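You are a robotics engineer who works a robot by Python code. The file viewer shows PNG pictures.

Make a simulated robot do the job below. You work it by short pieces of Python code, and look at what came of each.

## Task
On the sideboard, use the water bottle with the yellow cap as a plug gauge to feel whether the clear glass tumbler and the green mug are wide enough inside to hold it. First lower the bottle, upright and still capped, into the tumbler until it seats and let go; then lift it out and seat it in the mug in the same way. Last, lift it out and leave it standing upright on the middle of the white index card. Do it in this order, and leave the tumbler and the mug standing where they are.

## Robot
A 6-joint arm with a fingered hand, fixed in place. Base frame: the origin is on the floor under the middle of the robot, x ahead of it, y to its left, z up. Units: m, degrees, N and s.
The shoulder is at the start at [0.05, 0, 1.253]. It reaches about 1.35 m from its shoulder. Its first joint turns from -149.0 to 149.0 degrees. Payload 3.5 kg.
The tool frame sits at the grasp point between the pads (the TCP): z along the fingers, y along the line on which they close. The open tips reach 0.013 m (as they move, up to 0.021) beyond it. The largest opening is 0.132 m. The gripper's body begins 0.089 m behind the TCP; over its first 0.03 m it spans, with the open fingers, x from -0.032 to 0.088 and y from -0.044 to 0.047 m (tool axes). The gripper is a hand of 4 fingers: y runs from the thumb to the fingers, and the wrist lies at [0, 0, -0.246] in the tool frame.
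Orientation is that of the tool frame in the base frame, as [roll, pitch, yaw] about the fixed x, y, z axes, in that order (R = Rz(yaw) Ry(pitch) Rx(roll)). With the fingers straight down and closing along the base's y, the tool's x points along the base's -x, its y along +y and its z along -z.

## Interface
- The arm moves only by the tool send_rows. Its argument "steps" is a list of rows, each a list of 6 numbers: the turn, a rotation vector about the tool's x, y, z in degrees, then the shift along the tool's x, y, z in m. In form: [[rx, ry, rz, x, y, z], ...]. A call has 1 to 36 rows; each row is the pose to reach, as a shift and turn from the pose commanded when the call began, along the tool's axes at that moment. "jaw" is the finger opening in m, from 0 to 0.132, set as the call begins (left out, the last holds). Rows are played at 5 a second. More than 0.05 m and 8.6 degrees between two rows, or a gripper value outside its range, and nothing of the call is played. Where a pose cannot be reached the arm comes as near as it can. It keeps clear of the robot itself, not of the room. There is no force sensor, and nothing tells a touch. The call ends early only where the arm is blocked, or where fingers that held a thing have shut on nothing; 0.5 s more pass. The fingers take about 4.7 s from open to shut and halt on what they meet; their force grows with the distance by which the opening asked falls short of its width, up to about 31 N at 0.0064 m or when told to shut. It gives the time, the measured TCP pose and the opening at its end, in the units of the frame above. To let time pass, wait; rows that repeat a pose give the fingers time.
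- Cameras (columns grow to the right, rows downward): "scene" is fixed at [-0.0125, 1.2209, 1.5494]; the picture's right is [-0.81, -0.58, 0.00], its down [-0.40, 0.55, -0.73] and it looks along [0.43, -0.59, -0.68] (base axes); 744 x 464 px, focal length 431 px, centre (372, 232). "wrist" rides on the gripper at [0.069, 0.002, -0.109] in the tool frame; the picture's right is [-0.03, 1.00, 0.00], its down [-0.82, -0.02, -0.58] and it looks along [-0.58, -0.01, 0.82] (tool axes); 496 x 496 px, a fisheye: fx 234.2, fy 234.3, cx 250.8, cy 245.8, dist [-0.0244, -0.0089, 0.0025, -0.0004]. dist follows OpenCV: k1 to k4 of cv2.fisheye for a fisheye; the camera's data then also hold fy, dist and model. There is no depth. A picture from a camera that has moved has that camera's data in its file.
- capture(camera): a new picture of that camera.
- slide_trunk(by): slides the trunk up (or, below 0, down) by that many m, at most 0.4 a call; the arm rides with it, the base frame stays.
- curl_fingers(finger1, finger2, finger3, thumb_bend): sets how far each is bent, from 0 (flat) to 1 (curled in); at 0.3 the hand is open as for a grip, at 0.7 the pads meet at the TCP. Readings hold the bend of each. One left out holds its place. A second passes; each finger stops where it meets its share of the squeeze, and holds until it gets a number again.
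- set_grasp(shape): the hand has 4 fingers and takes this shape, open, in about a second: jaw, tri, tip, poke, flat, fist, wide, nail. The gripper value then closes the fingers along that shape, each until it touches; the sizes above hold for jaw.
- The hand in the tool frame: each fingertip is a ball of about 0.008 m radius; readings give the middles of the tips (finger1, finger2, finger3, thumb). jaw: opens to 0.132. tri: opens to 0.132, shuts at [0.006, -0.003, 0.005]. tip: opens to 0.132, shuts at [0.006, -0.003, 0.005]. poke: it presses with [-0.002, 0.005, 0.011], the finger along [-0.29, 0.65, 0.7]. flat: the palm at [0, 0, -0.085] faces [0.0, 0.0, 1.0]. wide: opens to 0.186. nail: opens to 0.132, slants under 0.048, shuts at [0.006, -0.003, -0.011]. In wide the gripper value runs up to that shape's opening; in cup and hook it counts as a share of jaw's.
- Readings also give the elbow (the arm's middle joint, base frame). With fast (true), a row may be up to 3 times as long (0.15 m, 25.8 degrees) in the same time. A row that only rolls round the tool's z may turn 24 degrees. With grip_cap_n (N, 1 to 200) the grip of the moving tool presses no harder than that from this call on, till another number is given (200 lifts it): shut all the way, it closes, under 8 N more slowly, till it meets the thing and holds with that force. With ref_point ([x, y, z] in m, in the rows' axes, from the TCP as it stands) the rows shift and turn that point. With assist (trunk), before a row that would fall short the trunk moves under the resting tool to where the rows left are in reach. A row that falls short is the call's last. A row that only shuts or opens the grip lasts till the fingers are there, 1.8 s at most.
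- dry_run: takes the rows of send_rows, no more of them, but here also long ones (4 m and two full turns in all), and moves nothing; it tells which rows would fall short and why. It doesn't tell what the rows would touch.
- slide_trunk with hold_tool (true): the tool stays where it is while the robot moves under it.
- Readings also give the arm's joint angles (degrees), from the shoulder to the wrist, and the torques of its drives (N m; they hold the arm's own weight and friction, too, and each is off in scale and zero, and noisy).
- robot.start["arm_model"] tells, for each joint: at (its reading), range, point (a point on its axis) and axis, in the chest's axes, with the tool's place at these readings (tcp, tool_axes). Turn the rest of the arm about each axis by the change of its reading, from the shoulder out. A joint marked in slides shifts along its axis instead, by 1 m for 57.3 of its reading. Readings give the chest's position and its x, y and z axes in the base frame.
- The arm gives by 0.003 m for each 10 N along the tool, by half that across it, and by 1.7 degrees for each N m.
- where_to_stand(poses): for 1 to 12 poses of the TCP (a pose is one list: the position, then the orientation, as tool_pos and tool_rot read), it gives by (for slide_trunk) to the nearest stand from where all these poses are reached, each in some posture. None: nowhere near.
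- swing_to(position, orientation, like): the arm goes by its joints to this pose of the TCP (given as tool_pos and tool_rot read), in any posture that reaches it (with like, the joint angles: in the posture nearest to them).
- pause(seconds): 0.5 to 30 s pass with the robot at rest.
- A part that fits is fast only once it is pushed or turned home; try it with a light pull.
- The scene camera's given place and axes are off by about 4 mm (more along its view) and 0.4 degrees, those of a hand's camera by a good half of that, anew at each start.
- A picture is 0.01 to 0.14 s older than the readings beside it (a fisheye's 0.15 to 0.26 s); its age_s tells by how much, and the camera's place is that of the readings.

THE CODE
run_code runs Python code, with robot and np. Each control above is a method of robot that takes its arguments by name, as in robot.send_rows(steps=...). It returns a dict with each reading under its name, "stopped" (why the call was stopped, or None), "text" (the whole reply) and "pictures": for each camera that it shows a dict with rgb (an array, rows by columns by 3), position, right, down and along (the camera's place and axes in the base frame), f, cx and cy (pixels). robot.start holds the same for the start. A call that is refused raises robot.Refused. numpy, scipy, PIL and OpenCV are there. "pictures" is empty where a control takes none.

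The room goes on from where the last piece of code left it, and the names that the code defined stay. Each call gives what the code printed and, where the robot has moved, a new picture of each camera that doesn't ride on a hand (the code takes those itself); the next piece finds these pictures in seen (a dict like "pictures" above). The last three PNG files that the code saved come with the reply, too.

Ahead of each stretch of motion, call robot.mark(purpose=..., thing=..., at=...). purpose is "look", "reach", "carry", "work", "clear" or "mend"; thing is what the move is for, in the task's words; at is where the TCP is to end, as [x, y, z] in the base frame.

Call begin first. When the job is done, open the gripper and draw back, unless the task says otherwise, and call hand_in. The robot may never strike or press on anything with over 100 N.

Request:
begin()

```text
The code runs in /workdir/runs/start0.
clock: 0.0
tool_pos: [0.1089, 0.7332, 1.0074]
tool_rot: [180.0, 0.0, 180.0]
opening: 0.1317
shape: jaw
bend: [0.3, 0.3, 0.3, 0.3]
fingertips: [[0.0189, 0.0743, 0.0052], [-0.018, 0.0733, 0.005], [-0.0175, -0.0742, 0.0041], [0.0183, -0.0736, 0.0049]]
joint angles: [-85.4, 0.0, 7.3, 7.3, 0.0, -90.0, -4.6]
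joint torques: [-0.01, -0.13, 0.19, 0.04, 0.02, -0.02, 0.0]
elbow: [0.0997, 0.6347, 1.2559]
trunk travel left (down, up): [-0.918, 0.052]
chest position: [-0.0001, -0.0004, 1.2531]
chest axes: [[1.0, 0.0, 0.0], [0.0, 1.0, 0.0], [0.0, 0.0, 1.0]]
at 0 s; pictures: scene
```

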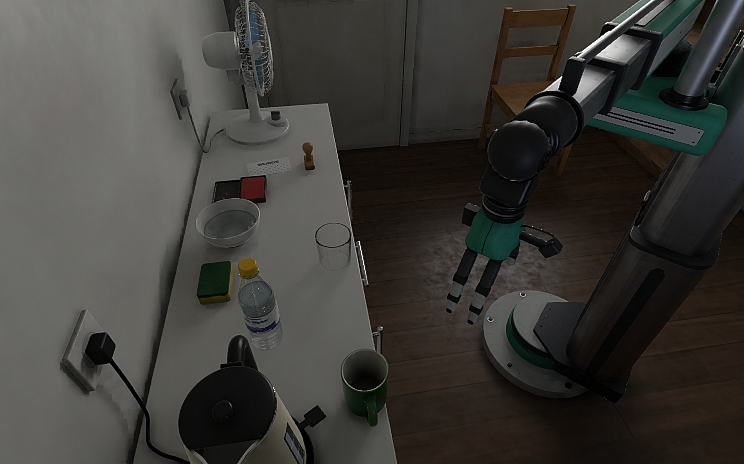

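```python
from PIL import Image
import cv2, json
s=robot.start
for k,v in s.items():
    if k not in('pictures',): print(k,v)
for k,p in s['pictures'].items():
    print(k,{a:b for a,b in p.items() if a!='rgb'})
sc=robot.capture(camera='scene')['pictures']['scene']
w=robot.capture(camera='wrist')['pictures']['wrist']
print({a:b for a,b in w.items() if a!='rgb'})
Image.fromarray(sc['rgb']).resize((1488,928),Image.LANCZOS).save('sc.png')
Image.fromarray(w['rgb']).resize((992,992),Image.LANCZOS).save('w.png')
Image.fromarray(sc['rgb'][130:440,170:420]).resize((1000,1240),Image.LANCZOS).save('sc_crop.png')
```

```text
stopped None
text clock: 0.0
tool_pos: [0.1089, 0.7332, 1.0074]
tool_rot: [180.0, 0.0, 180.0]
opening: 0.1317
shape: jaw
bend: [0.3, 0.3, 0.3, 0.3]
fingertips: [[0.0189, 0.0743, 0.0052], [-0.018, 0.0733, 0.005], [-0.0175, -0.0742, 0.0041], [0.0183, -0.0736, 0.0049]]
joint angles: [-85.4, 0.0, 7.3, 7.3, 0.0, -90.0, -4.6]
joint torques: [-0.01, -0.13, 0.19, 0.04, 0.02, -0.02, 0.0]
elbow: [0.0997, 0.6347, 1.2559]
trunk travel left (down, up): [-0.918, 0.052]
chest position: [-0.0001, -0.0004, 1.2531]
chest axes: [[1.0, 0.0, 0.0], [0.0, 1.0, 0.0], [0.0, 0.0, 1.0]]
clock 0.0
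tool_pos [0.1089, 0.7332, 1.0074]
tool_rot [180.0, 0.0, 180.0]
opening 0.1317
shape jaw
bend [0.3, 0.3, 0.3, 0.3]
fingertips [[0.0189, 0.0743, 0.0052], [-0.018, 0.0733, 0.005], [-0.0175, -0.0742, 0.0041], [0.0183, -0.0736, 0.0049]]
joint angles [-85.4, 0.0, 7.3, 7.3, 0.0, -90.0, -4.6]
joint torques [-0.01, -0.13, 0.19, 0.04, 0.02, -0.02, 0.0]
elbow [0.0997, 0.6347, 1.2559]
trunk travel left (down, up) [-0.918, 0.052]
chest position [-0.0001, -0.0004, 1.2531]
chest axes [[1.0, 0.0, 0.0], [0.0, 1.0, 0.0], [0.0, 0.0, 1.0]]
arm_model {'at': [-85.37, 0.01, 7.33, 7.33, 0.0, -90.0, -4.63], 'range': [[-147.0, 147.0], [0.0, 0.0], [0.0, 18.0], [0.0, 18.0], [-164.0, 164.0], [-115.0, 115.0], [-172.0, 172.0]], 'point': [[0.05, 0.0, -0.11], [0.05, 0.0, 0.0], [0.0894, 0.4864, 0.0], [0.1013, 0.6339, 0.0], [0.1013, 0.6339, 0.0], [0.1094, 0.7336, 0.0], [0.1094, 0.7336, -0.065]], 'axis': [[0.0, 0.0, -1.0], [0.0, 0.0, 0.0], [0.0807, 0.9968, 0.0], [0.0807, 0.9968, 0.0], [0.0807, 0.9968, 0.0], [0.9967, -0.0807, 0.0], [0.0, 0.0, -1.0]], 'slides': [False, False, True, True, False, False, False], 'tcp': [0.1094, 0.7336, -0.2463], 'tool_axes': [[-1.0, 0.0, 0.0], [0.0, 1.0, 0.0], [0.0, 0.0, -1.0]]}
scene {'position': array([-0.0125,  1.2209,  1.5494]), 'right': array([-0.8116, -0.5842,  0.    ]), 'down': array([-0.398 ,  0.5529, -0.732 ]), 'along': array([ 0.4277, -0.5941, -0.6813]), 'f': 431.4, 'cx': 372.0, 'cy': 232.0, 'age_s': 0.025}
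wrist {'position': array([0.0395, 0.7354, 1.1151]), 'right': array([2.610e-02, 9.997e-01, 2.000e-04]), 'down': array([ 0.8157, -0.0214,  0.578 ]), 'along': array([ 0.5778, -0.015 , -0.816 ]), 'f': 234.2, 'cx': 250.8, 'cy': 245.8, 'fy': 234.3, 'dist': array([-0.0244, -0.0089,  0.0025, -0.0004]), 'model': 'fisheye', 'age_s': 0.249}
{'position': array([0.0395, 0.7354, 1.1151]), 'right': array([2.610e-02, 9.997e-01, 2.000e-04]), 'down': array([ 0.8157, -0.0214,  0.578 ]), 'along': array([ 0.5778, -0.015 , -0.816 ]), 'f': 234.2, 'cx': 250.8, 'cy': 245.8, 'fy': 234.3, 'dist': array([-0.0244, -0.0089,  0.0025, -0.0004]), 'model': 'fisheye', 'age_s': 0.249}
at 0 s; pictures: sc.png, w.png, sc_crop.png
```

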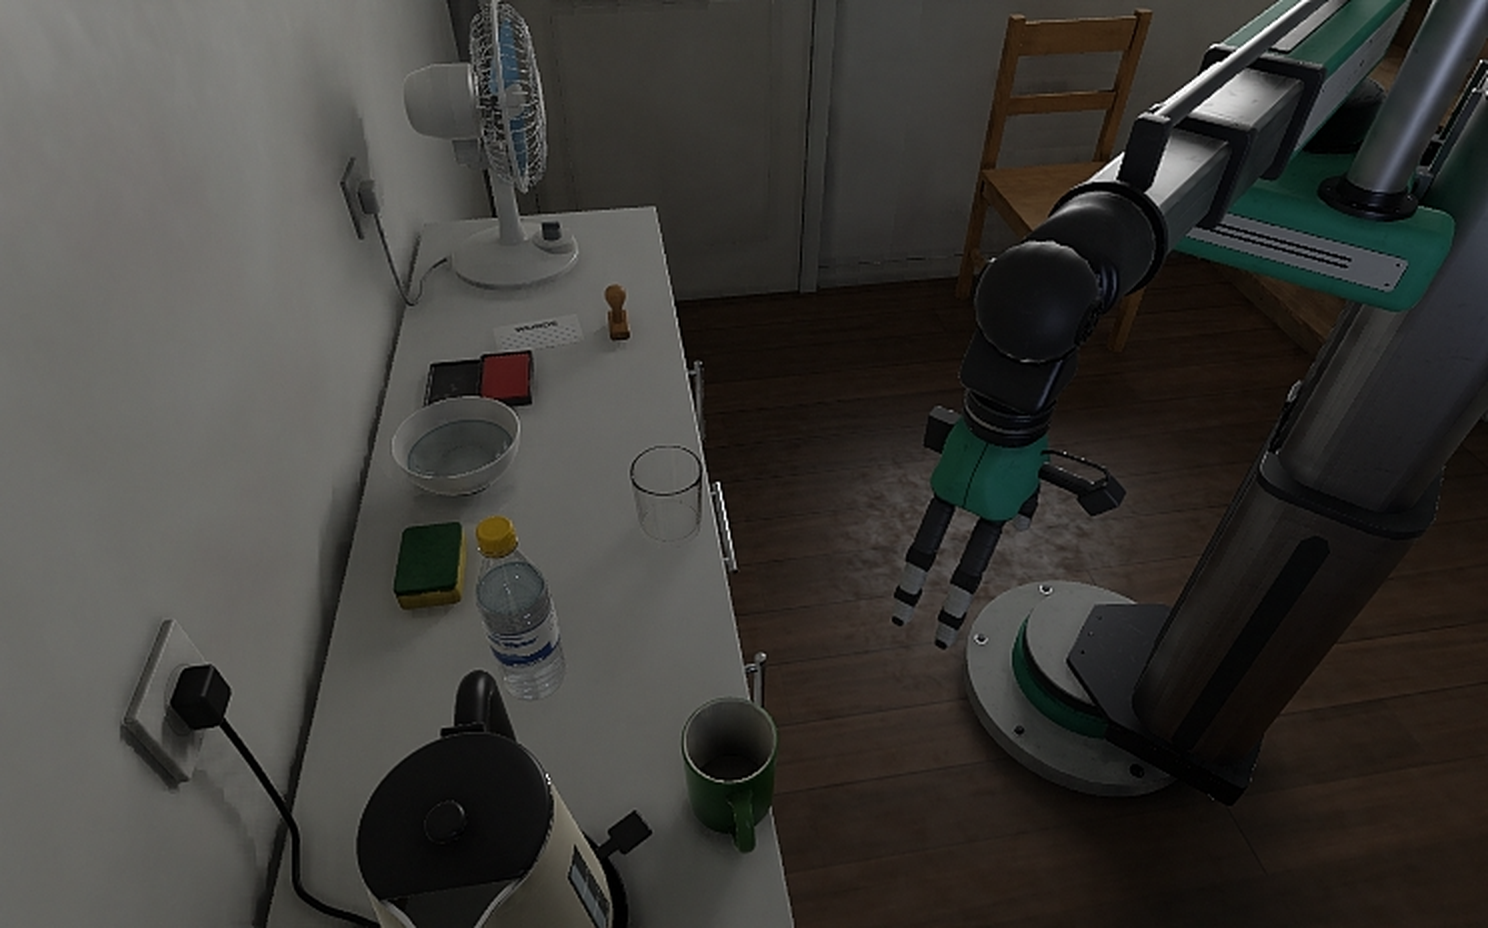

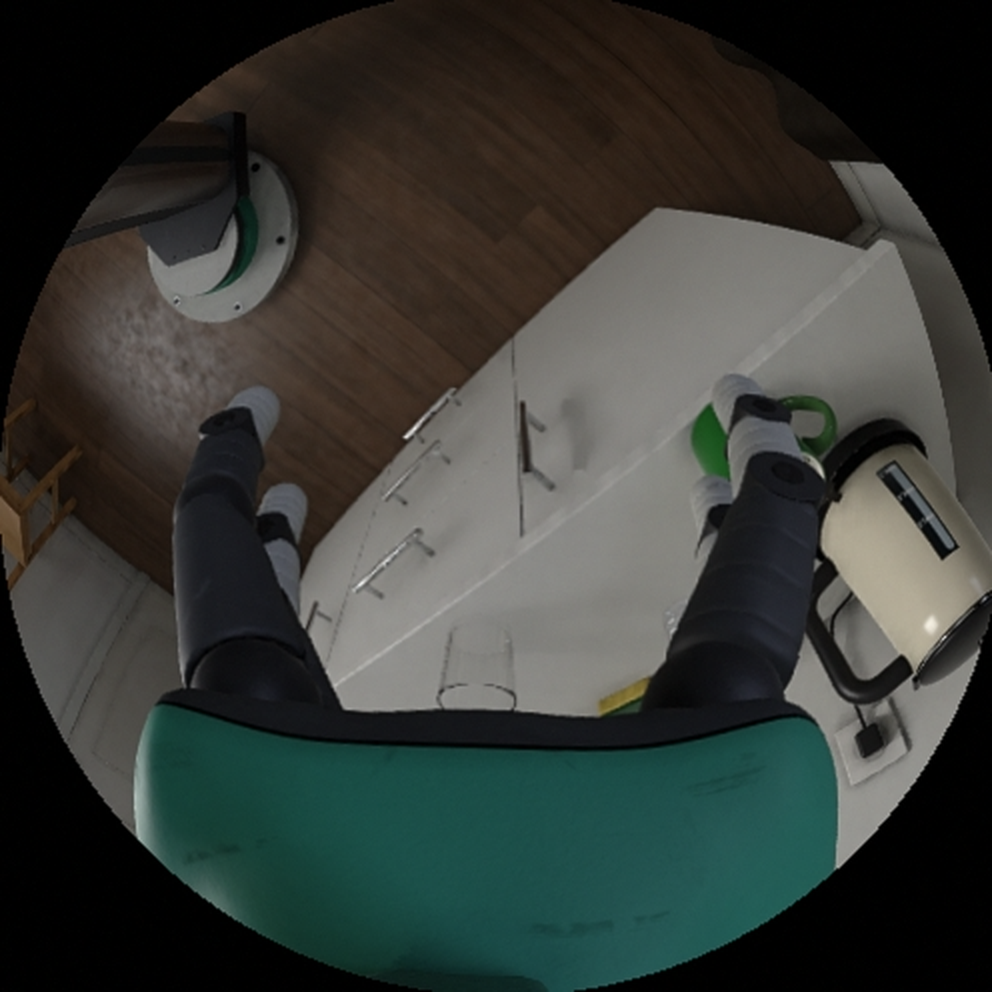

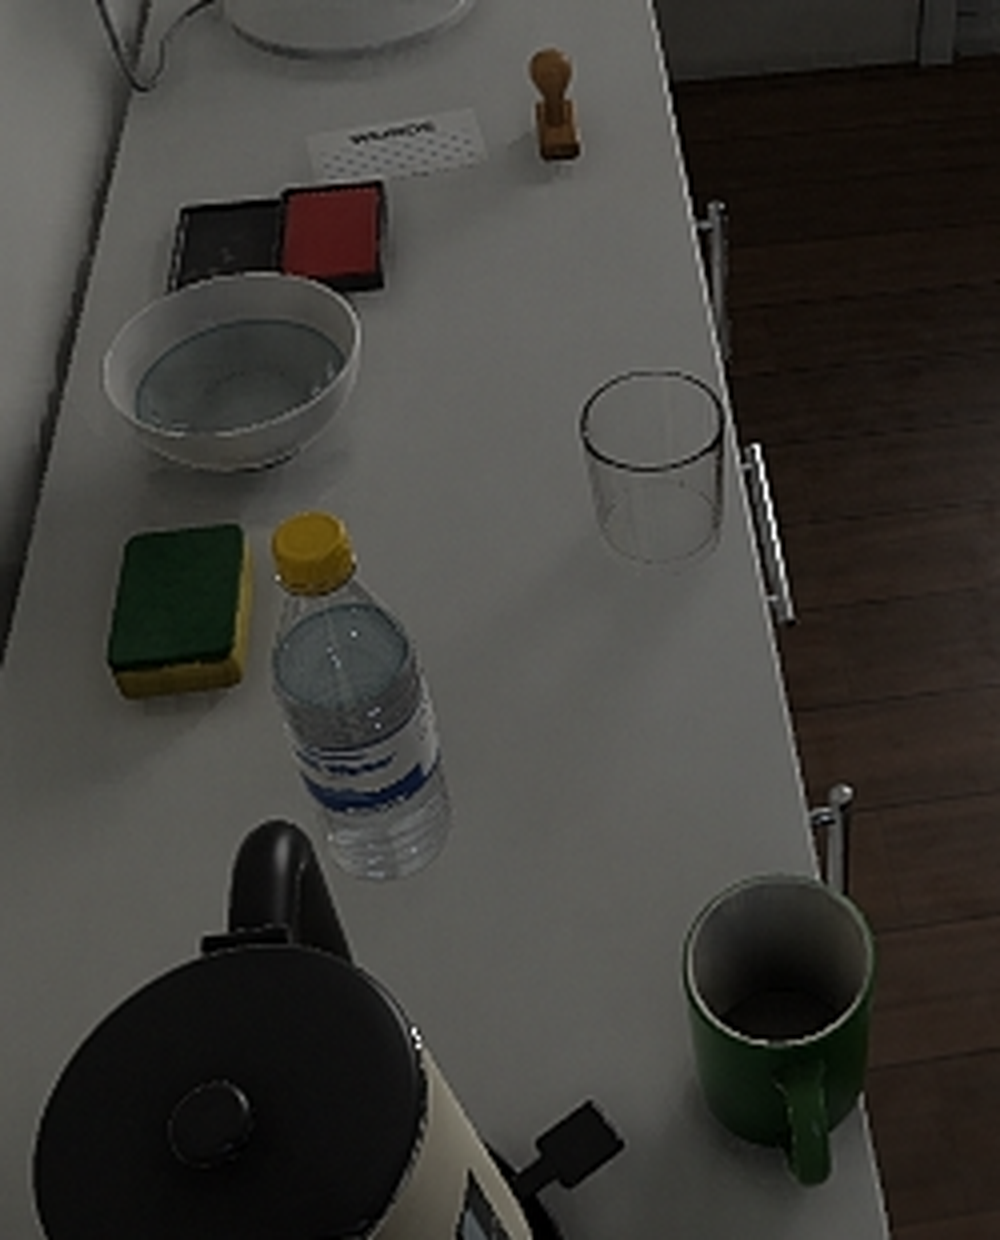

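```python
from scipy.spatial.transform import Rotation as Rot
from scipy.optimize import least_squares
def camR(p): return np.stack([p['right'],p['down'],p['along']],1)
def ray(p,u,v):
    if p.get('model')=='fisheye':
        x=(u-p['cx'])/p['f']; y=(v-p['cy'])/p['fy']; td=np.hypot(x,y); k=p['dist']; t=td
        for _ in range(30):
            t=td/(1+k[0]*t**2+k[1]*t**4+k[2]*t**6+k[3]*t**8)
        d=np.array([np.sin(t)*x/td,np.sin(t)*y/td,np.cos(t)])
    else:
        d=np.array([(u-p['cx'])/p['f'],(v-p['cy'])/p['f'],1.])
    d=camR(p)@d
    return d/np.linalg.norm(d)
def proj(p,X):
    X=np.atleast_2d(X); c=(X-p['position'])@camR(p)
    if p.get('model')=='fisheye':
        r=np.hypot(c[:,0],c[:,1]); t=np.arctan2(r,c[:,2]); k=p['dist']
        td=t*(1+k[0]*t**2+k[1]*t**4+k[2]*t**6+k[3]*t**8)
        return np.stack([p['cx']+p['f']*td*c[:,0]/r,p['cy']+p['fy']*td*c[:,1]/r],1)
    return np.stack([p['cx']+p['f']*c[:,0]/c[:,2],p['cy']+p['f']*c[:,1]/c[:,2]],1)
def onz(p,u,v,z):
    d=ray(p,u,v); return p['position']+d*(z-p['position'][2])/d[2]
def tri(obs):
    A=np.zeros((3,3));b=np.zeros(3)
    for p,u,v in obs:
        d=ray(p,u,v);M=np.eye(3)-np.outer(d,d);A+=M;b+=M@p['position']
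    X=np.linalg.solve(A,b)
    return X,[ (proj(p,X)[0]-[u,v]).round(1) for p,u,v in obs]
def avgcap(cam,n=8):
    ps=[robot.capture(camera=cam)['pictures'][cam] for _ in range(n)]
    p=dict(ps[-1]); p['rgb']=np.mean([q['rgb'].astype(float) for q in ps],0); return p
def crop(p,x0,y0,x1,y1,s,name,gain=1.0,pts=None,gamma=1.0,grid=10):
    im=np.clip(p['rgb'][y0:y1,x0:x1].astype(float)*gain,0,255)
    im=(255*(im/255)**gamma).astype(np.uint8)
    im=cv2.resize(im,None,fx=s,fy=s,interpolation=cv2.INTER_CUBIC)
    if grid:
      for x in range((x0//grid+1)*grid,x1,grid):
        X=int((x-x0+0.5)*s); cv2.line(im,(X,0),(X,8),(255,255,0),1); cv2.putText(im,str(x),(X-12,20),0,0.4,(255,255,0),1)
      for y in range((y0//grid+1)*grid,y1,grid):
        Y=int((y-y0+0.5)*s); cv2.line(im,(0,Y),(8,Y),(255,255,0),1); cv2.putText(im,str(y),(10,Y+4),0,0.4,(255,255,0),1)
    if pts is not None:
        for q in pts: cv2.circle(im,(int(round((q[0]-x0+0.5)*s)),int(round((q[1]-y0+0.5)*s))),1,(255,0,0),-1)
    if name: Image.fromarray(im).save(name)
    return im
sc0=avgcap('scene'); w0=avgcap('wrist')
print(np.abs(sc0['rgb']-sc['rgb']).mean())
print(tri([(sc0,332.7,234.7),(w0,238.5,349)]))
crop(sc0,230,130,330,190,12,'a.png',1.7)
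crop(sc0,300,210,380,290,12,'b.png',1.7)
crop(w0,160,250,300,370,8,'c.png',1.5)
```

```text
0.6459275979869609
(array([0.47570034, 0.69611127, 0.87362439]), [array([-0.1,  1.8]), array([-1.2,  1.5])])
at 0 s; pictures: a.png, b.png, c.png
```

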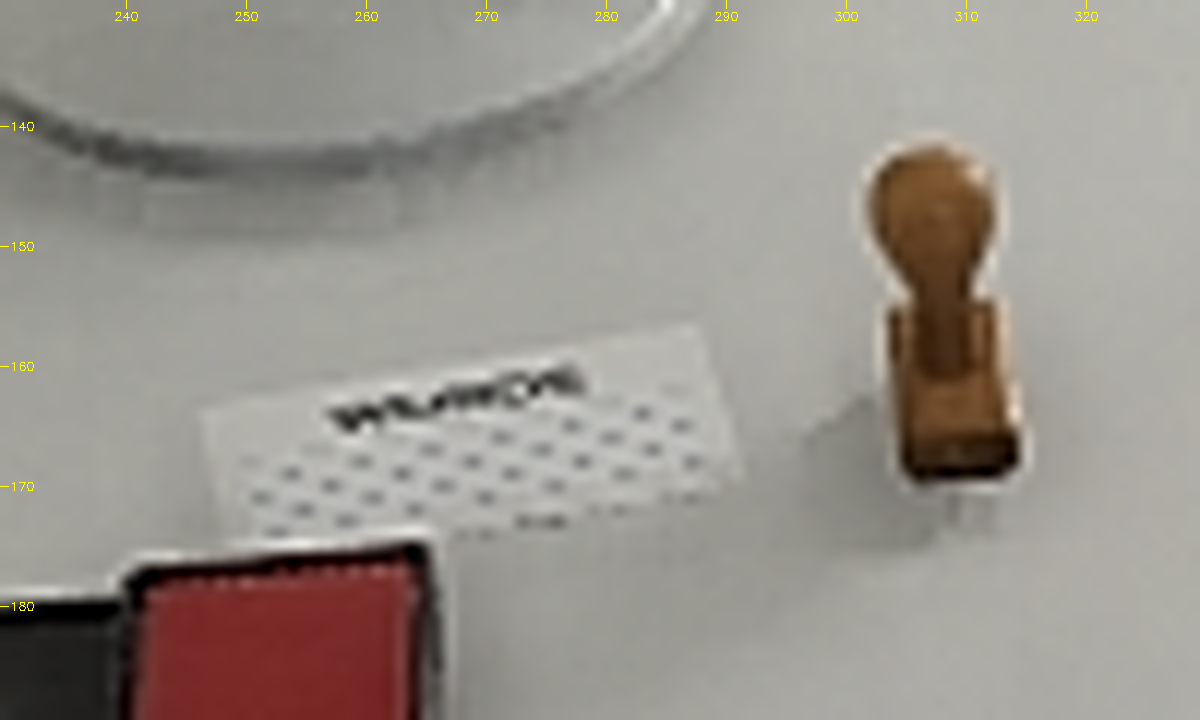

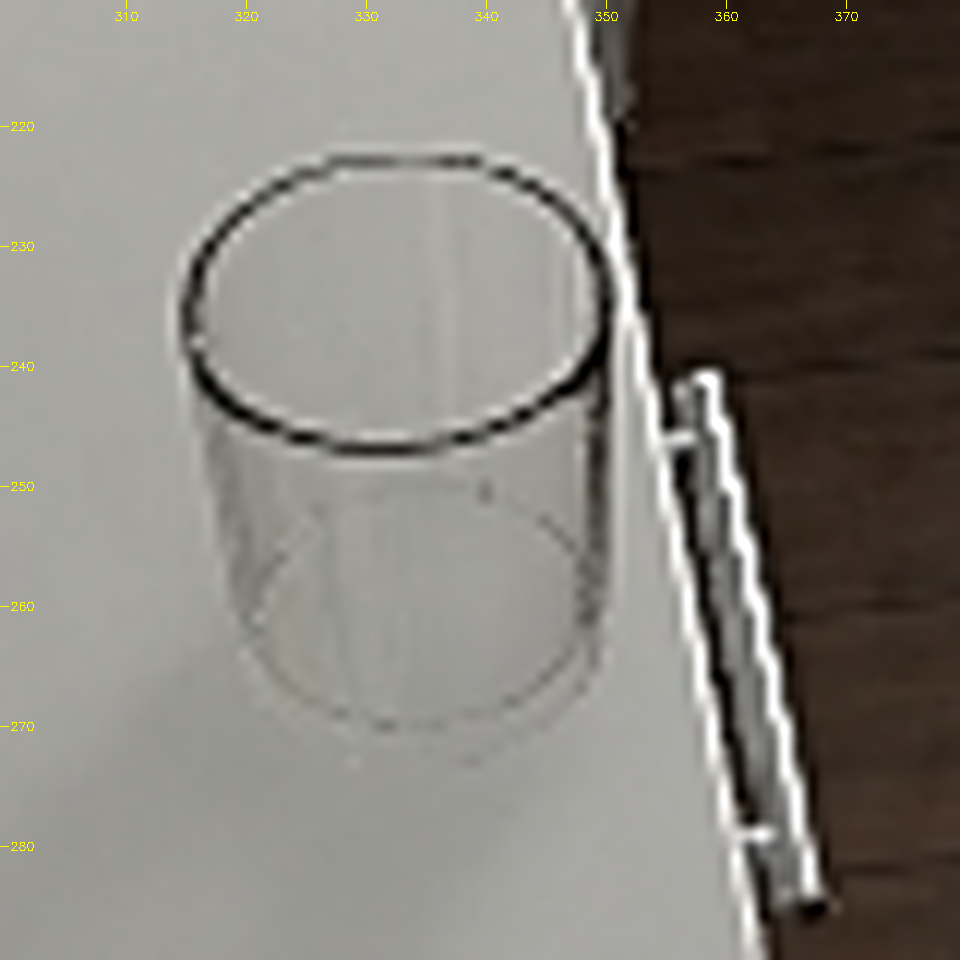

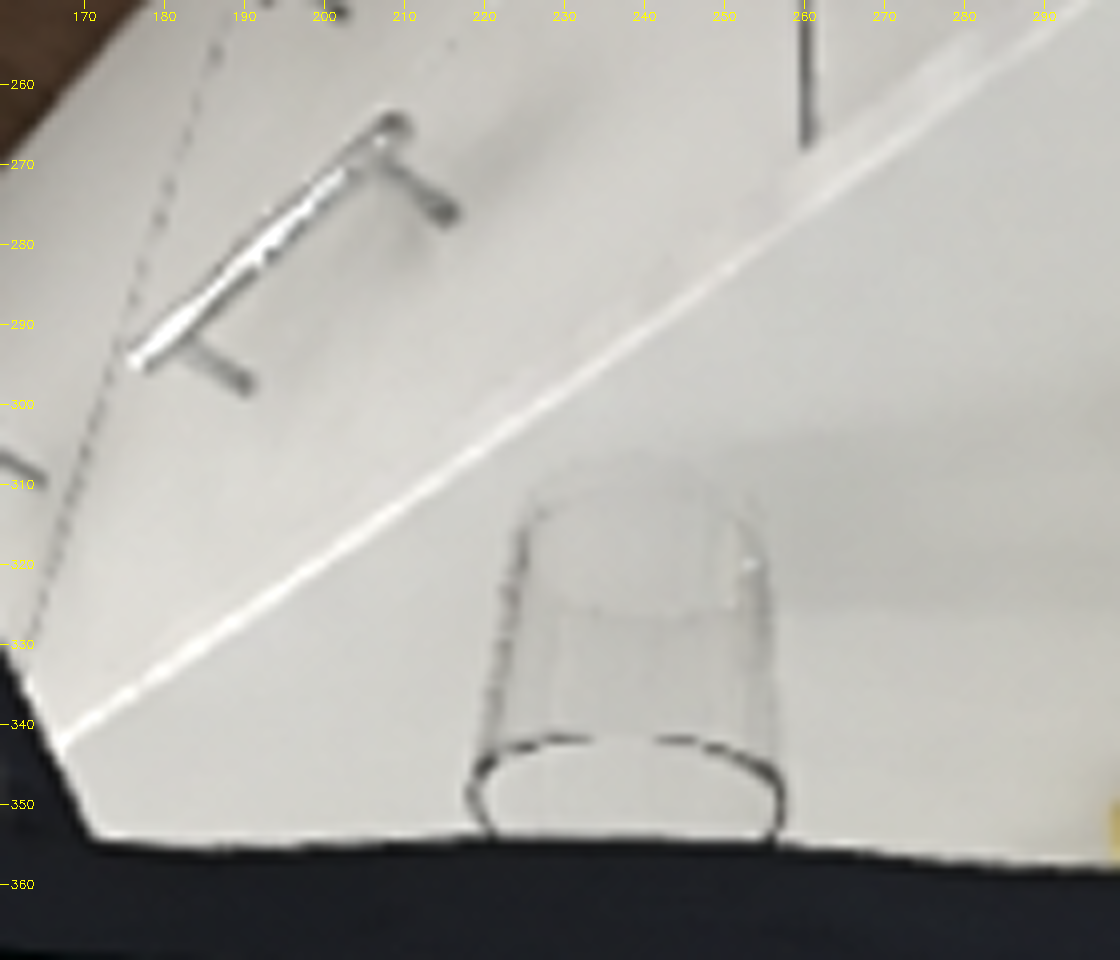

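```python
print(tri([(sc0,334.5,260.2),(w0,239.7,318)]))
print('handle',tri([(sc0,357.6,241.5),(w0,176.8,294.7)]),tri([(sc0,366,284),(w0,208.7,265.2)]))
for z in (0.77,0.78,0.79,0.8):
    print(z,'edge sc',onz(sc0,328,103.5,z).round(3),onz(sc0,396,460,z).round(3),'w',onz(w0,167,342.3,z).round(3),onz(w0,240,291,z).round(3),onz(w0,445,121,z).round(3))
    a=onz(sc0,328,103.5,z);b=onz(sc0,396,460,z);d=(b-a)/np.linalg.norm(b-a)
    print([np.cross(d,onz(w0,u,v,z)-a)[2].round(4) for u,v in[(167,342.3),(240,291),(445,121)]])
crop(sc0,220,245,310,360,10,'a.png',1.7)
crop(sc0,325,335,405,435,12,'b.png',2.0,gamma=0.8)
crop(w0,320,160,440,280,8,'c.png',1.5)
```

```text
(array([0.47594044, 0.69647643, 0.78984279]), [array([0.1, 1.6]), array([-0.9,  1.3])])
handle (array([0.57379963, 0.48197795, 0.62762918]), [array([-0.1,  1.3]), array([-0.7,  0.9])]) (array([0.44844086, 0.60701305, 0.63285647]), [array([0.4, 1.8]), array([-0.9,  1.6])])
0.77 edge sc [1.046 0.045 0.77 ] [0.113 0.977 0.77 ] w [0.634 0.467 0.77 ] [0.401 0.703 0.77 ] [0.013 1.093 0.77 ]
[np.float64(-0.0075), np.float64(-0.0098), np.float64(-0.0109)]
0.78 edge sc [1.032 0.06  0.78 ] [0.112 0.98  0.78 ] w [0.617 0.475 0.78 ] [0.39  0.704 0.78 ] [0.014 1.082 0.78 ]
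[np.float64(0.0003), np.float64(-0.002), np.float64(-0.003)]
0.79 edge sc [1.019 0.075 0.79 ] [0.11  0.983 0.79 ] w [0.6   0.482 0.79 ] [0.38  0.705 0.79 ] [0.014 1.072 0.79 ]
[np.float64(0.008), np.float64(0.0059), np.float64(0.0048)]
0.8 edge sc [1.005 0.09  0.8  ] [0.108 0.986 0.8  ] w [0.582 0.49  0.8  ] [0.37  0.706 0.8  ] [0.015 1.062 0.8  ]
[np.float64(0.0158), np.float64(0.0137), np.float64(0.0126)]
at 0 s; pictures: a.png, b.png, c.png
```

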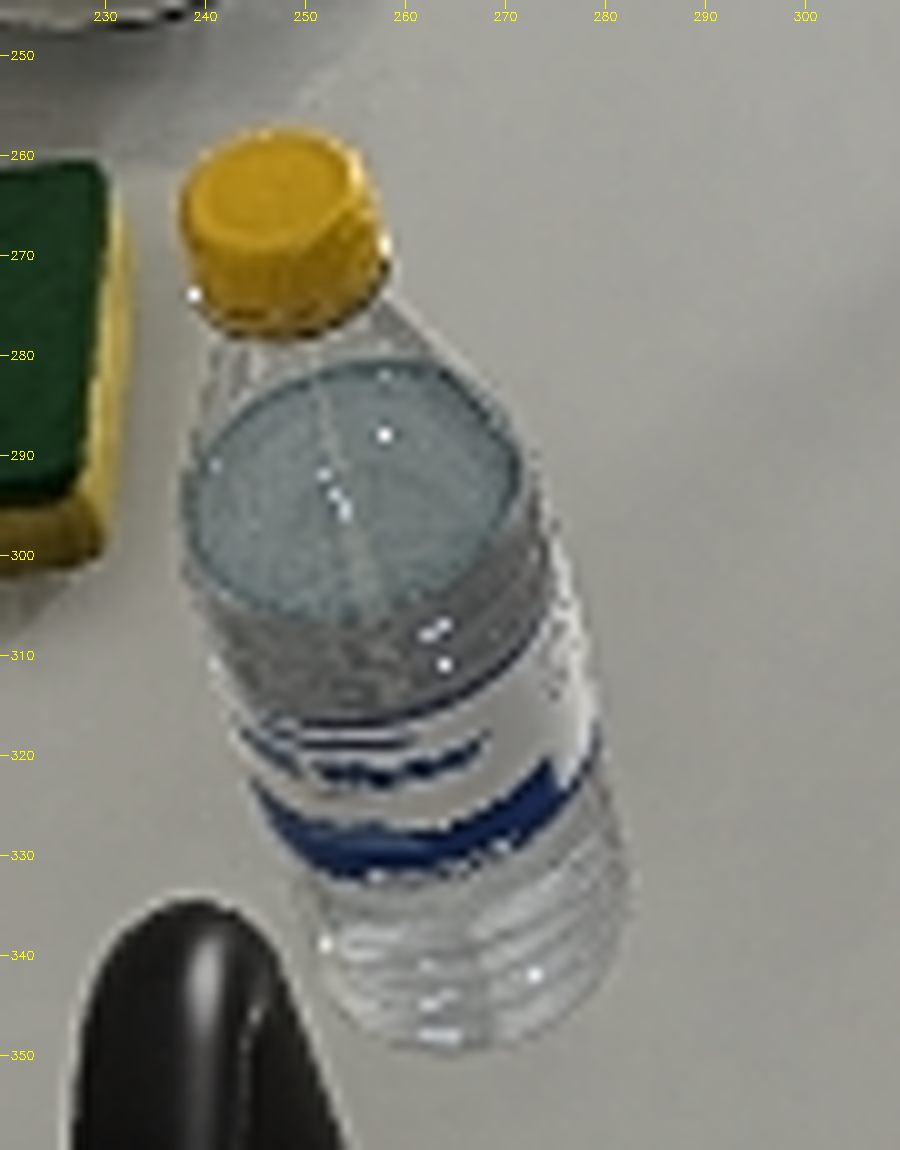

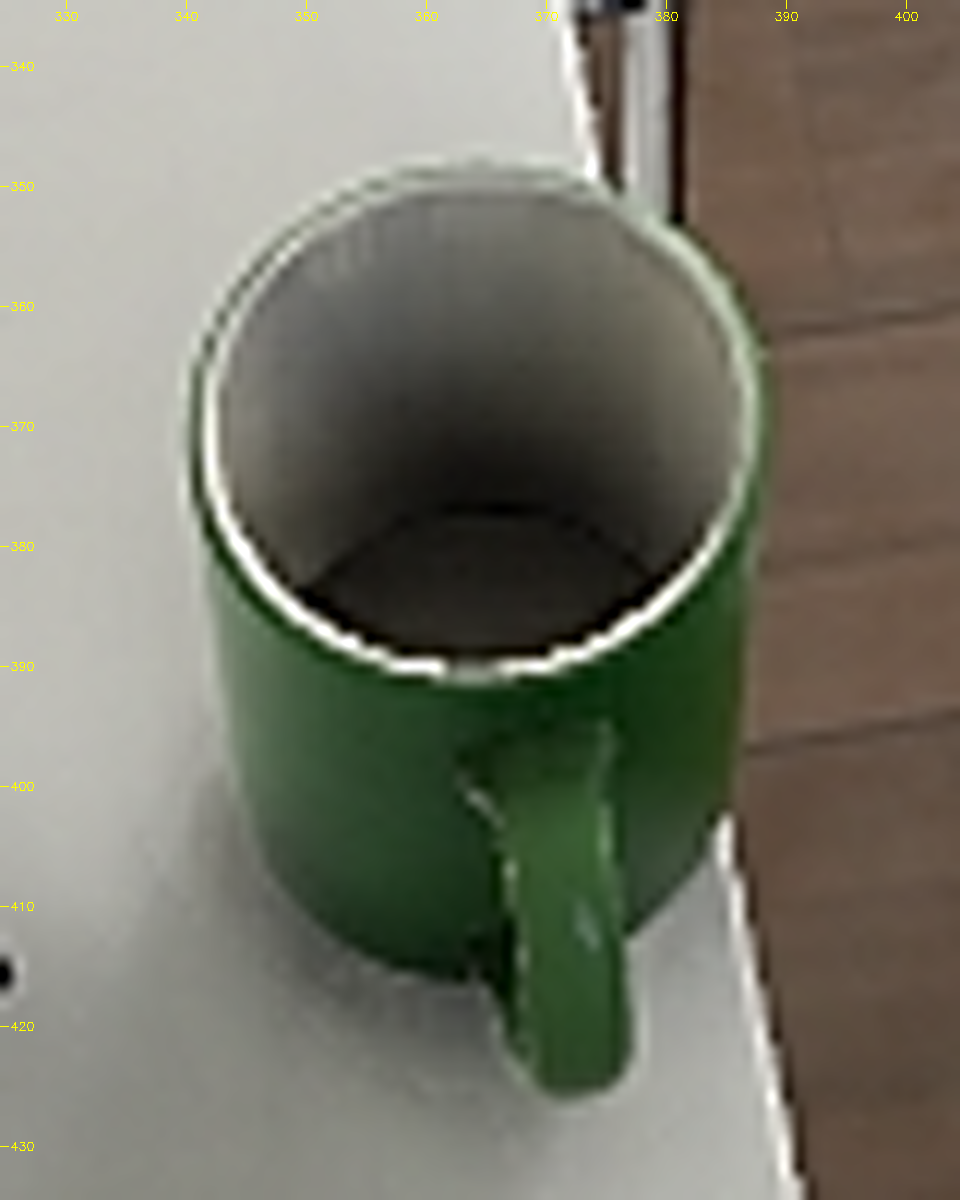

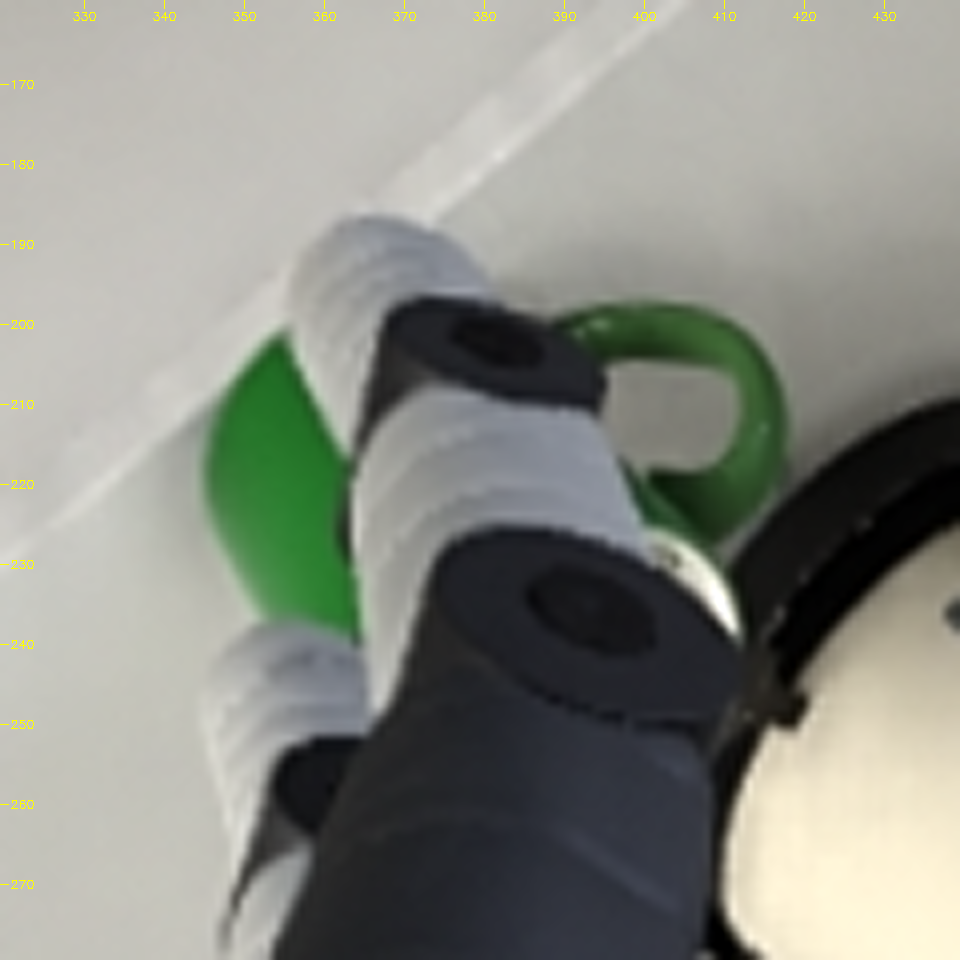

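```python
ZT=0.779
def topz(p,u,v,xy):
    d=ray(p,u,v); t=np.dot(np.array(xy)-p['position'][:2],d[:2])/np.dot(d[:2],d[:2]); return p['position']+t*d
b=onz(sc0,266,335.5,ZT+0.004); print('bottle',b, topz(sc0,246.6,263.6,b[:2]), 'water',topz(sc0,255,293.5,b[:2]))
m=onz(sc0,364.7,397,ZT+0.002); print('mug',m,topz(sc0,364.5,369.5,m[:2]))
for n,(u,v) in dict(c1=(246,163.5),c2=(287.5,156.3),c3=(291.7,170.3),c4=(248.7,177.5),stamp=(309.5,166),fan=(257,129),fanfront=(255,144),bowl=(231,233),sponge=(216,286),kettle=(250,450),pad=(242,192),corner=(211,112)).items():
    print(n,onz(sc0,u,v,ZT).round(3))
def dist(p,X): return np.dot(X-p['position'],p['along'])
print('capd',18.3*dist(sc0,topz(sc0,246.6,263.6,b[:2]))/431.4,'bodyd',34.5*dist(sc0,topz(sc0,255,293.5,b[:2]))/431.4)
print('mug',47.5*dist(sc0,topz(sc0,364.5,369.5,m[:2]))/431.4,'tumb',35*dist(sc0,np.array([.4757,.696,.874]))/431.4)
print('kettle knob',tri([(sc0,222,410),(w0,484,328)]))
print('kettle handle',tri([(sc0,239,338),(w0,431,348)]))
```

```text
bottle [0.46297481 0.9365759  0.783     ] [0.46151856 0.93416846 1.00032961] water [0.46176923 0.93457894 0.9190048 ]
mug [0.21868078 0.92294467 0.781     ] [0.21804503 0.92245357 0.87991221]
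c1 [0.98  0.524 0.779]
c2 [0.902 0.417 0.779]
c3 [0.837 0.467 0.779]
c4 [0.916 0.571 0.779]
stamp [0.808 0.417 0.779]
fan [1.112 0.353 0.779]
fanfront [1.043 0.427 0.779]
bowl [0.768 0.768 0.779]
sponge [0.657 0.908 0.779]
kettle [0.322 1.111 0.779]
pad [0.878 0.631 0.779]
corner [1.344 0.366 0.779]
capd 0.031694828245769184 bodyd 0.0641726021050268
mug 0.08060170493126632 tumb 0.07957317744552622
kettle knob (array([0.2870279 , 1.13091023, 1.01764529]), [array([-1.1, -3.3]), array([ 0.9, -2.3])])
kettle handle (array([0.36117533, 1.04220199, 0.9888122 ]), [array([0.6, 2.4]), array([-0.8,  1.9])])
at 0 s; pictures: none, as the robot has not moved
```

```python
def Rtool(az,tilt=0):
    a=np.radians(az);t=np.radians(tilt)
    z=np.array([np.cos(a)*np.cos(t),np.sin(a)*np.cos(t),-np.sin(t)]); y=np.array([np.sin(a),-np.cos(a),0]); x=np.cross(y,z)
    return np.stack([x,y,z],1)
import warnings; warnings.filterwarnings('ignore')
def rpy(R): return Rot.from_matrix(R).as_euler('xyz',degrees=True)
def Rof(r): return Rot.from_euler('xyz',r,degrees=True).as_matrix()
def row(p0,R0,p,R):
    return [float(x) for x in np.r_[Rot.from_matrix(R0.T@R).as_rotvec(degrees=True),R0.T@(np.array(p)-p0)]]
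print(rpy(Rtool(45)),np.abs(Rof(rpy(Rtool(45)))-Rtool(45)).max())
P0=np.array(s['tool_pos']);R0=Rof(s['tool_rot'])
poses=[[0.36,0.833,0.95,*rpy(Rtool(45))],[0.455,0.928,0.915,*rpy(Rtool(45))],[0.455,0.928,1.04,*rpy(Rtool(45))],[0.469,0.689,1.04,*rpy(Rtool(45))],[0.469,0.689,.92,*rpy(Rtool(45))],[0.21,0.915,.92,*rpy(Rtool(45))],[0.9,0.495,.915,*rpy(Rtool(5))]]
poses=[[float(x) for x in p] for p in poses]
print(robot.where_to_stand(poses=poses)['text'])
print(robot.where_to_stand(poses=poses[:1])['text'])
print(robot.dry_run(steps=[row(P0,R0,P0+[0,0,-0.2],R0)])['text'])
print(robot.dry_run(steps=[row(P0,R0,[0.36,0.833,0.95],Rtool(45))])['text'])
crop(sc0,430,150,580,340,6,'a.png',2.0,gamma=0.8,pts=proj(sc0,P0+np.array(s['fingertips'])@R0.T))
crop(w0,70,170,430,370,3,'b.png',1.5,pts=proj(w0,P0+np.array(s['fingertips'])@R0.T),grid=20)
```

```text
[-135.  -90.    0.] 2.220446049250313e-16
by: None
by: None
would fall short: row 1 (row 1: the arm can't take that pose from this posture; short by 0.199 m and 0.0 degrees; the last pose is in reach with the trunk moved by -0.2 m; with assist the robot looks for a place from which the rows are in reach)
fingertips at the last pose, as now bent (base frame): [[0.091, 0.808, 0.802], [0.127, 0.808, 0.802], [0.127, 0.66, 0.802], [0.091, 0.66, 0.802]]
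would fall short: row 1 (row 1: the arm can't take that pose from this posture; short by 0.267 m and 143.0 degrees; no clear posture reaches the last pose from here; with assist the robot looks for a place from which the rows are in reach)
fingertips at the last pose, as now bent (base frame): [[0.416, 0.785, 0.968], [0.416, 0.785, 0.932], [0.312, 0.889, 0.932], [0.312, 0.889, 0.968]]
at 0 s; pictures: scene, a.png, b.png
```

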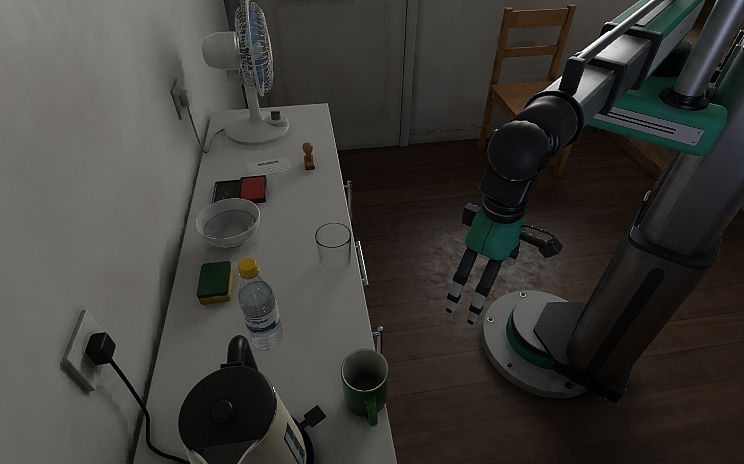

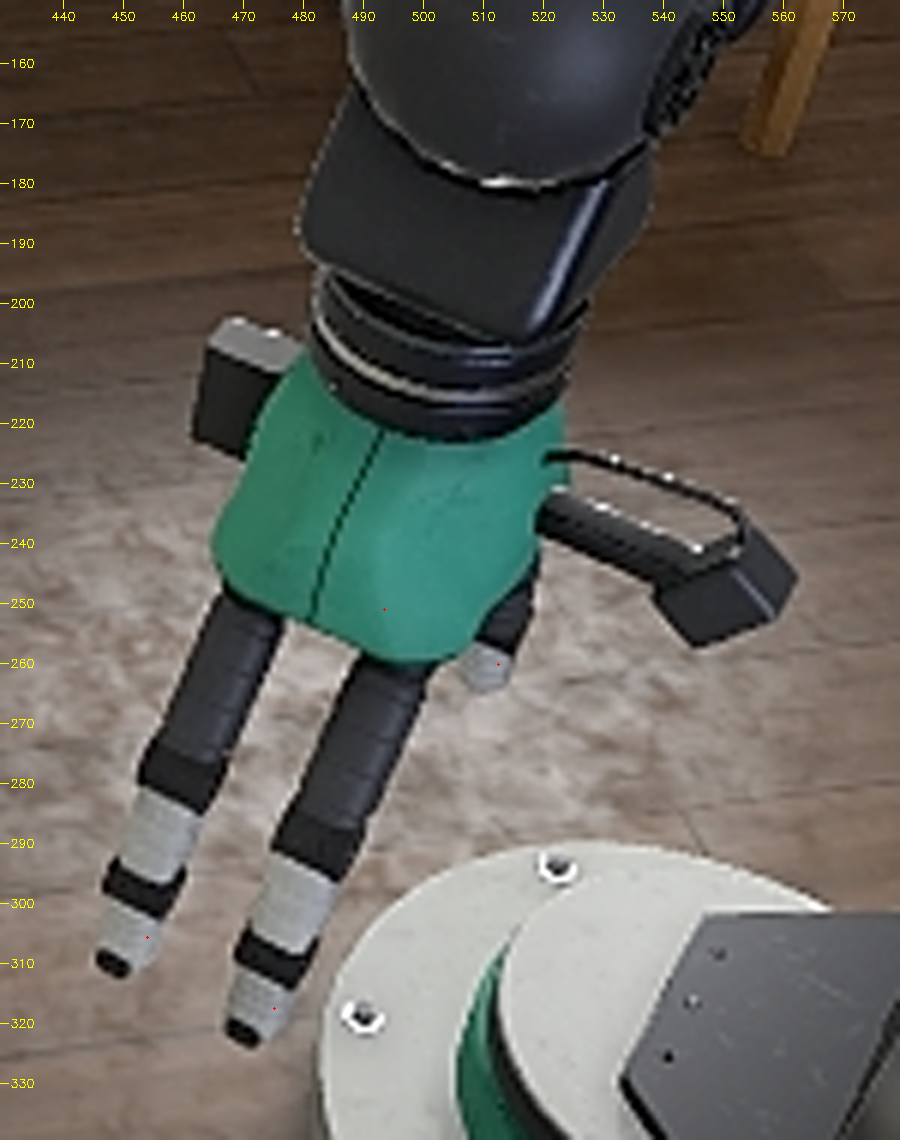

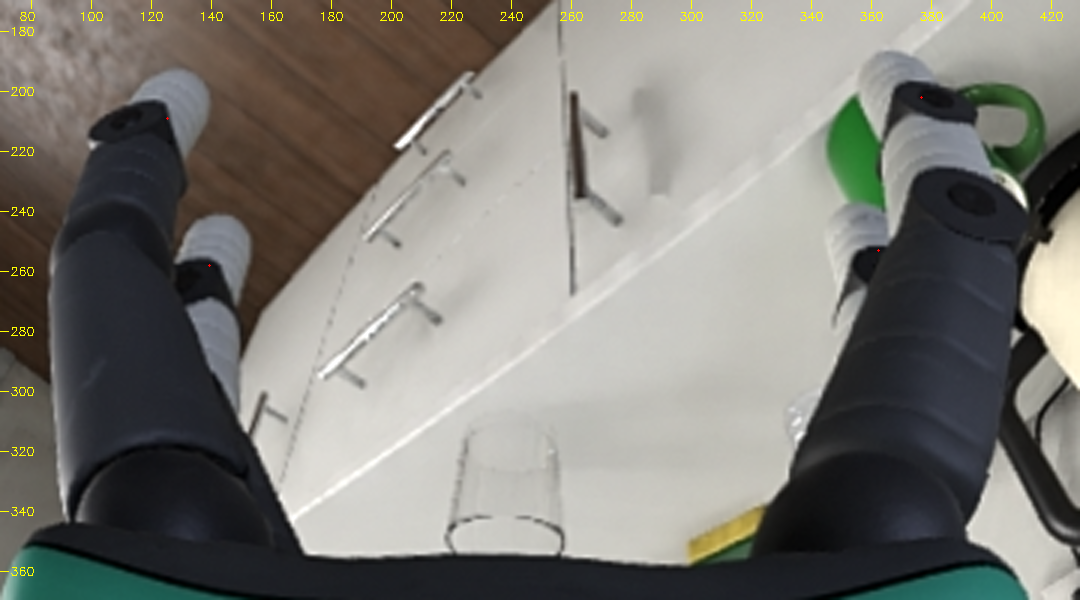

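```python
for dz in (-0.005,-0.02,-0.04,-0.06,0.03):
    print(dz,robot.dry_run(steps=[row(P0,R0,P0+[0,0,dz],R0)])['text'].split('\n')[0])
for z in (0.9,0.92,0.953,1.0,1.053,1.153,1.253):
    print(z,robot.where_to_stand(poses=[[0.36,0.833,z,-135.,-90.,0.]])['text'], robot.where_to_stand(poses=[[0.36,0.833,z,*[float(x) for x in rpy(Rtool(70,15))]]])['text'])
am=s['arm_model']
def fk(q,zc):
    T=np.eye(4)
    for i in range(7):
        a=np.array(am['axis'][i]);d=q[i]-am['at'][i]
        if not a.any(): continue
        a=a/np.linalg.norm(a);M=np.eye(4)
        if am['slides'][i]: M[:3,3]=a*d/57.3
        else:
            M[:3,:3]=Rot.from_rotvec(a*np.radians(d)).as_matrix();pt=np.array(am['point'][i]);M[:3,3]=pt-M[:3,:3]@pt
        T=T@M
    return T[:3,:3]@np.array(am['tcp'])+T[:3,3]+[0,0,zc], T[:3,:3]@np.array(am['tool_axes']).T
q0=np.array(am['at'])
def ik_level(p,az):
    W=np.array(p[:2])-0.2463*Rtool(az)[:2,2]-[0.05,0]; a=np.degrees(np.arctan2(W[1],W[0])); e=7.33+(np.linalg.norm(W)-0.736)*57.3/2
    return np.array([-a,0.01,e,e,90,a-az,0])
q=ik_level([0.36,0.833],45);print(q,fk(q,0.95))
rows=[row(P0,R0,*fk(q0+(q-q0)*t,1.2535)) for t in np.linspace(0,1,25)[1:]]
print(robot.dry_run(steps=rows)['text'])
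```

```text
-0.005 would fall short: row 1 (row 1: the arm can't take that pose from this posture; short by 0.005 m and 0.0 degrees; no clear posture reaches the last pose from here; with assist the robot looks for a place from which the rows are in reach)
-0.02 would fall short: row 1 (row 1: the arm can't take that pose from this posture; short by 0.02 m and 0.0 degrees; no clear posture reaches the last pose from here; with assist the robot looks for a place from which the rows are in reach)
-0.04 would fall short: row 1 (row 1: the arm can't take that pose from this posture; short by 0.039 m and 0.0 degrees; no clear posture reaches the last pose from here; with assist the robot looks for a place from which the rows are in reach)
-0.06 would fall short: row 1 (row 1: the arm can't take that pose from this posture; short by 0.059 m and 0.0 degrees; no clear posture reaches the last pose from here; with assist the robot looks for a place from which the rows are in reach)
0.03 would fall short: row 1 (row 1: the arm can't take that pose from this posture; short by 0.031 m and 0.0 degrees; no clear posture reaches the last pose from here; with assist the robot looks for a place from which the rows are in reach)
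0.9 by: None by: None
0.92 by: None by: None
0.953 by: -0.3 by: None
1.0 by: None by: None
1.053 by: -0.2 by: None
1.153 by: -0.1 by: None
1.253 by: 0.0 by: None
[-7.83500023e+01  1.00000000e-02  5.51638526e+00  5.51638526e+00
  9.00000000e+01  3.33500023e+01  0.00000000e+00] (array([0.35995916, 0.83301291, 0.94997005]), array([[ 1.42103564e-05,  7.07125068e-01,  7.07088494e-01],
       [-4.67673794e-06, -7.07088494e-01,  7.07125068e-01],
       [ 1.00000000e+00, -1.33553668e-05, -6.74094084e-06]]))
every row is in reach
fingertips at the last pose, as now bent (base frame): [[0.416, 0.785, 1.271], [0.416, 0.785, 1.235], [0.312, 0.889, 1.235], [0.312, 0.889, 1.271]]
at 0 s; pictures: scene
```

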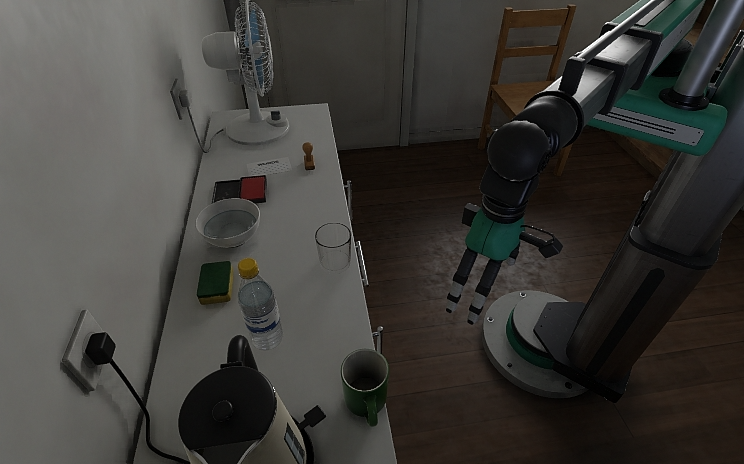

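```python
log={}
def snap(name,r):
    log[name]=dict(r={k:v for k,v in r.items() if k!='pictures'},w=avgcap('wrist',6),s=avgcap('scene',6))
    print(r['text']); return log[name]
log['0']=dict(r={k:v for k,v in s.items() if k!='pictures'},w=w0,s=sc0)
B=np.array([0.462,0.935]); u45=Rtool(45)[:2,2]
pre=B-0.15*u45
q=ik_level(pre,45)
def ease(n): 
    t=np.linspace(0,1,n+1)[1:]; return 0.5*t+0.5*(3*t**2-2*t**3)
rows=[row(P0,R0,*fk(q0+(q-q0)*t,1.2535)) for t in ease(24)]
print(robot.dry_run(steps=rows)['text'])
robot.mark(purpose='reach',thing='water bottle with the yellow cap',at=[0.455,0.928,0.915])
r=robot.send_rows(steps=rows,jaw=0.11)
L=snap('1',r)
crop(L['w'],0,0,496,496,2,'a.png',1.4,grid=50)
```

```text
every row is in reach
fingertips at the last pose, as now bent (base frame): [[0.412, 0.781, 1.271], [0.412, 0.781, 1.235], [0.308, 0.885, 1.235], [0.308, 0.885, 1.271]]
clock: 5.7
tool_pos: [0.3563, 0.829, 1.2525]
tool_rot: [130.3, -89.7, 94.5]
opening: 0.1083
shape: jaw
bend: [0.37, 0.37, 0.37, 0.37]
fingertips: [[0.018, 0.0622, 0.0046], [-0.0179, 0.0628, 0.0052], [-0.0178, -0.0628, 0.0052], [0.0173, -0.0623, 0.0065]]
joint angles: [-78.6, 0.0, 5.4, 5.4, 90.3, 33.5, -0.5]
joint torques: [-0.22, -0.18, 0.33, 0.12, -0.52, 0.06, 0.0]
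elbow: [0.1614, 0.5537, 1.2555]
joints allow a turn about the tool's z of: [170.0, -170.0]
trunk travel left (down, up): [-0.918, 0.052]
chest position: [-0.0001, -0.0004, 1.2531]
chest axes: [[1.0, 0.0, 0.0], [0.0, 1.0, 0.0], [0.0, 0.0, 1.0]]
at 6 s; pictures: scene, a.png
```

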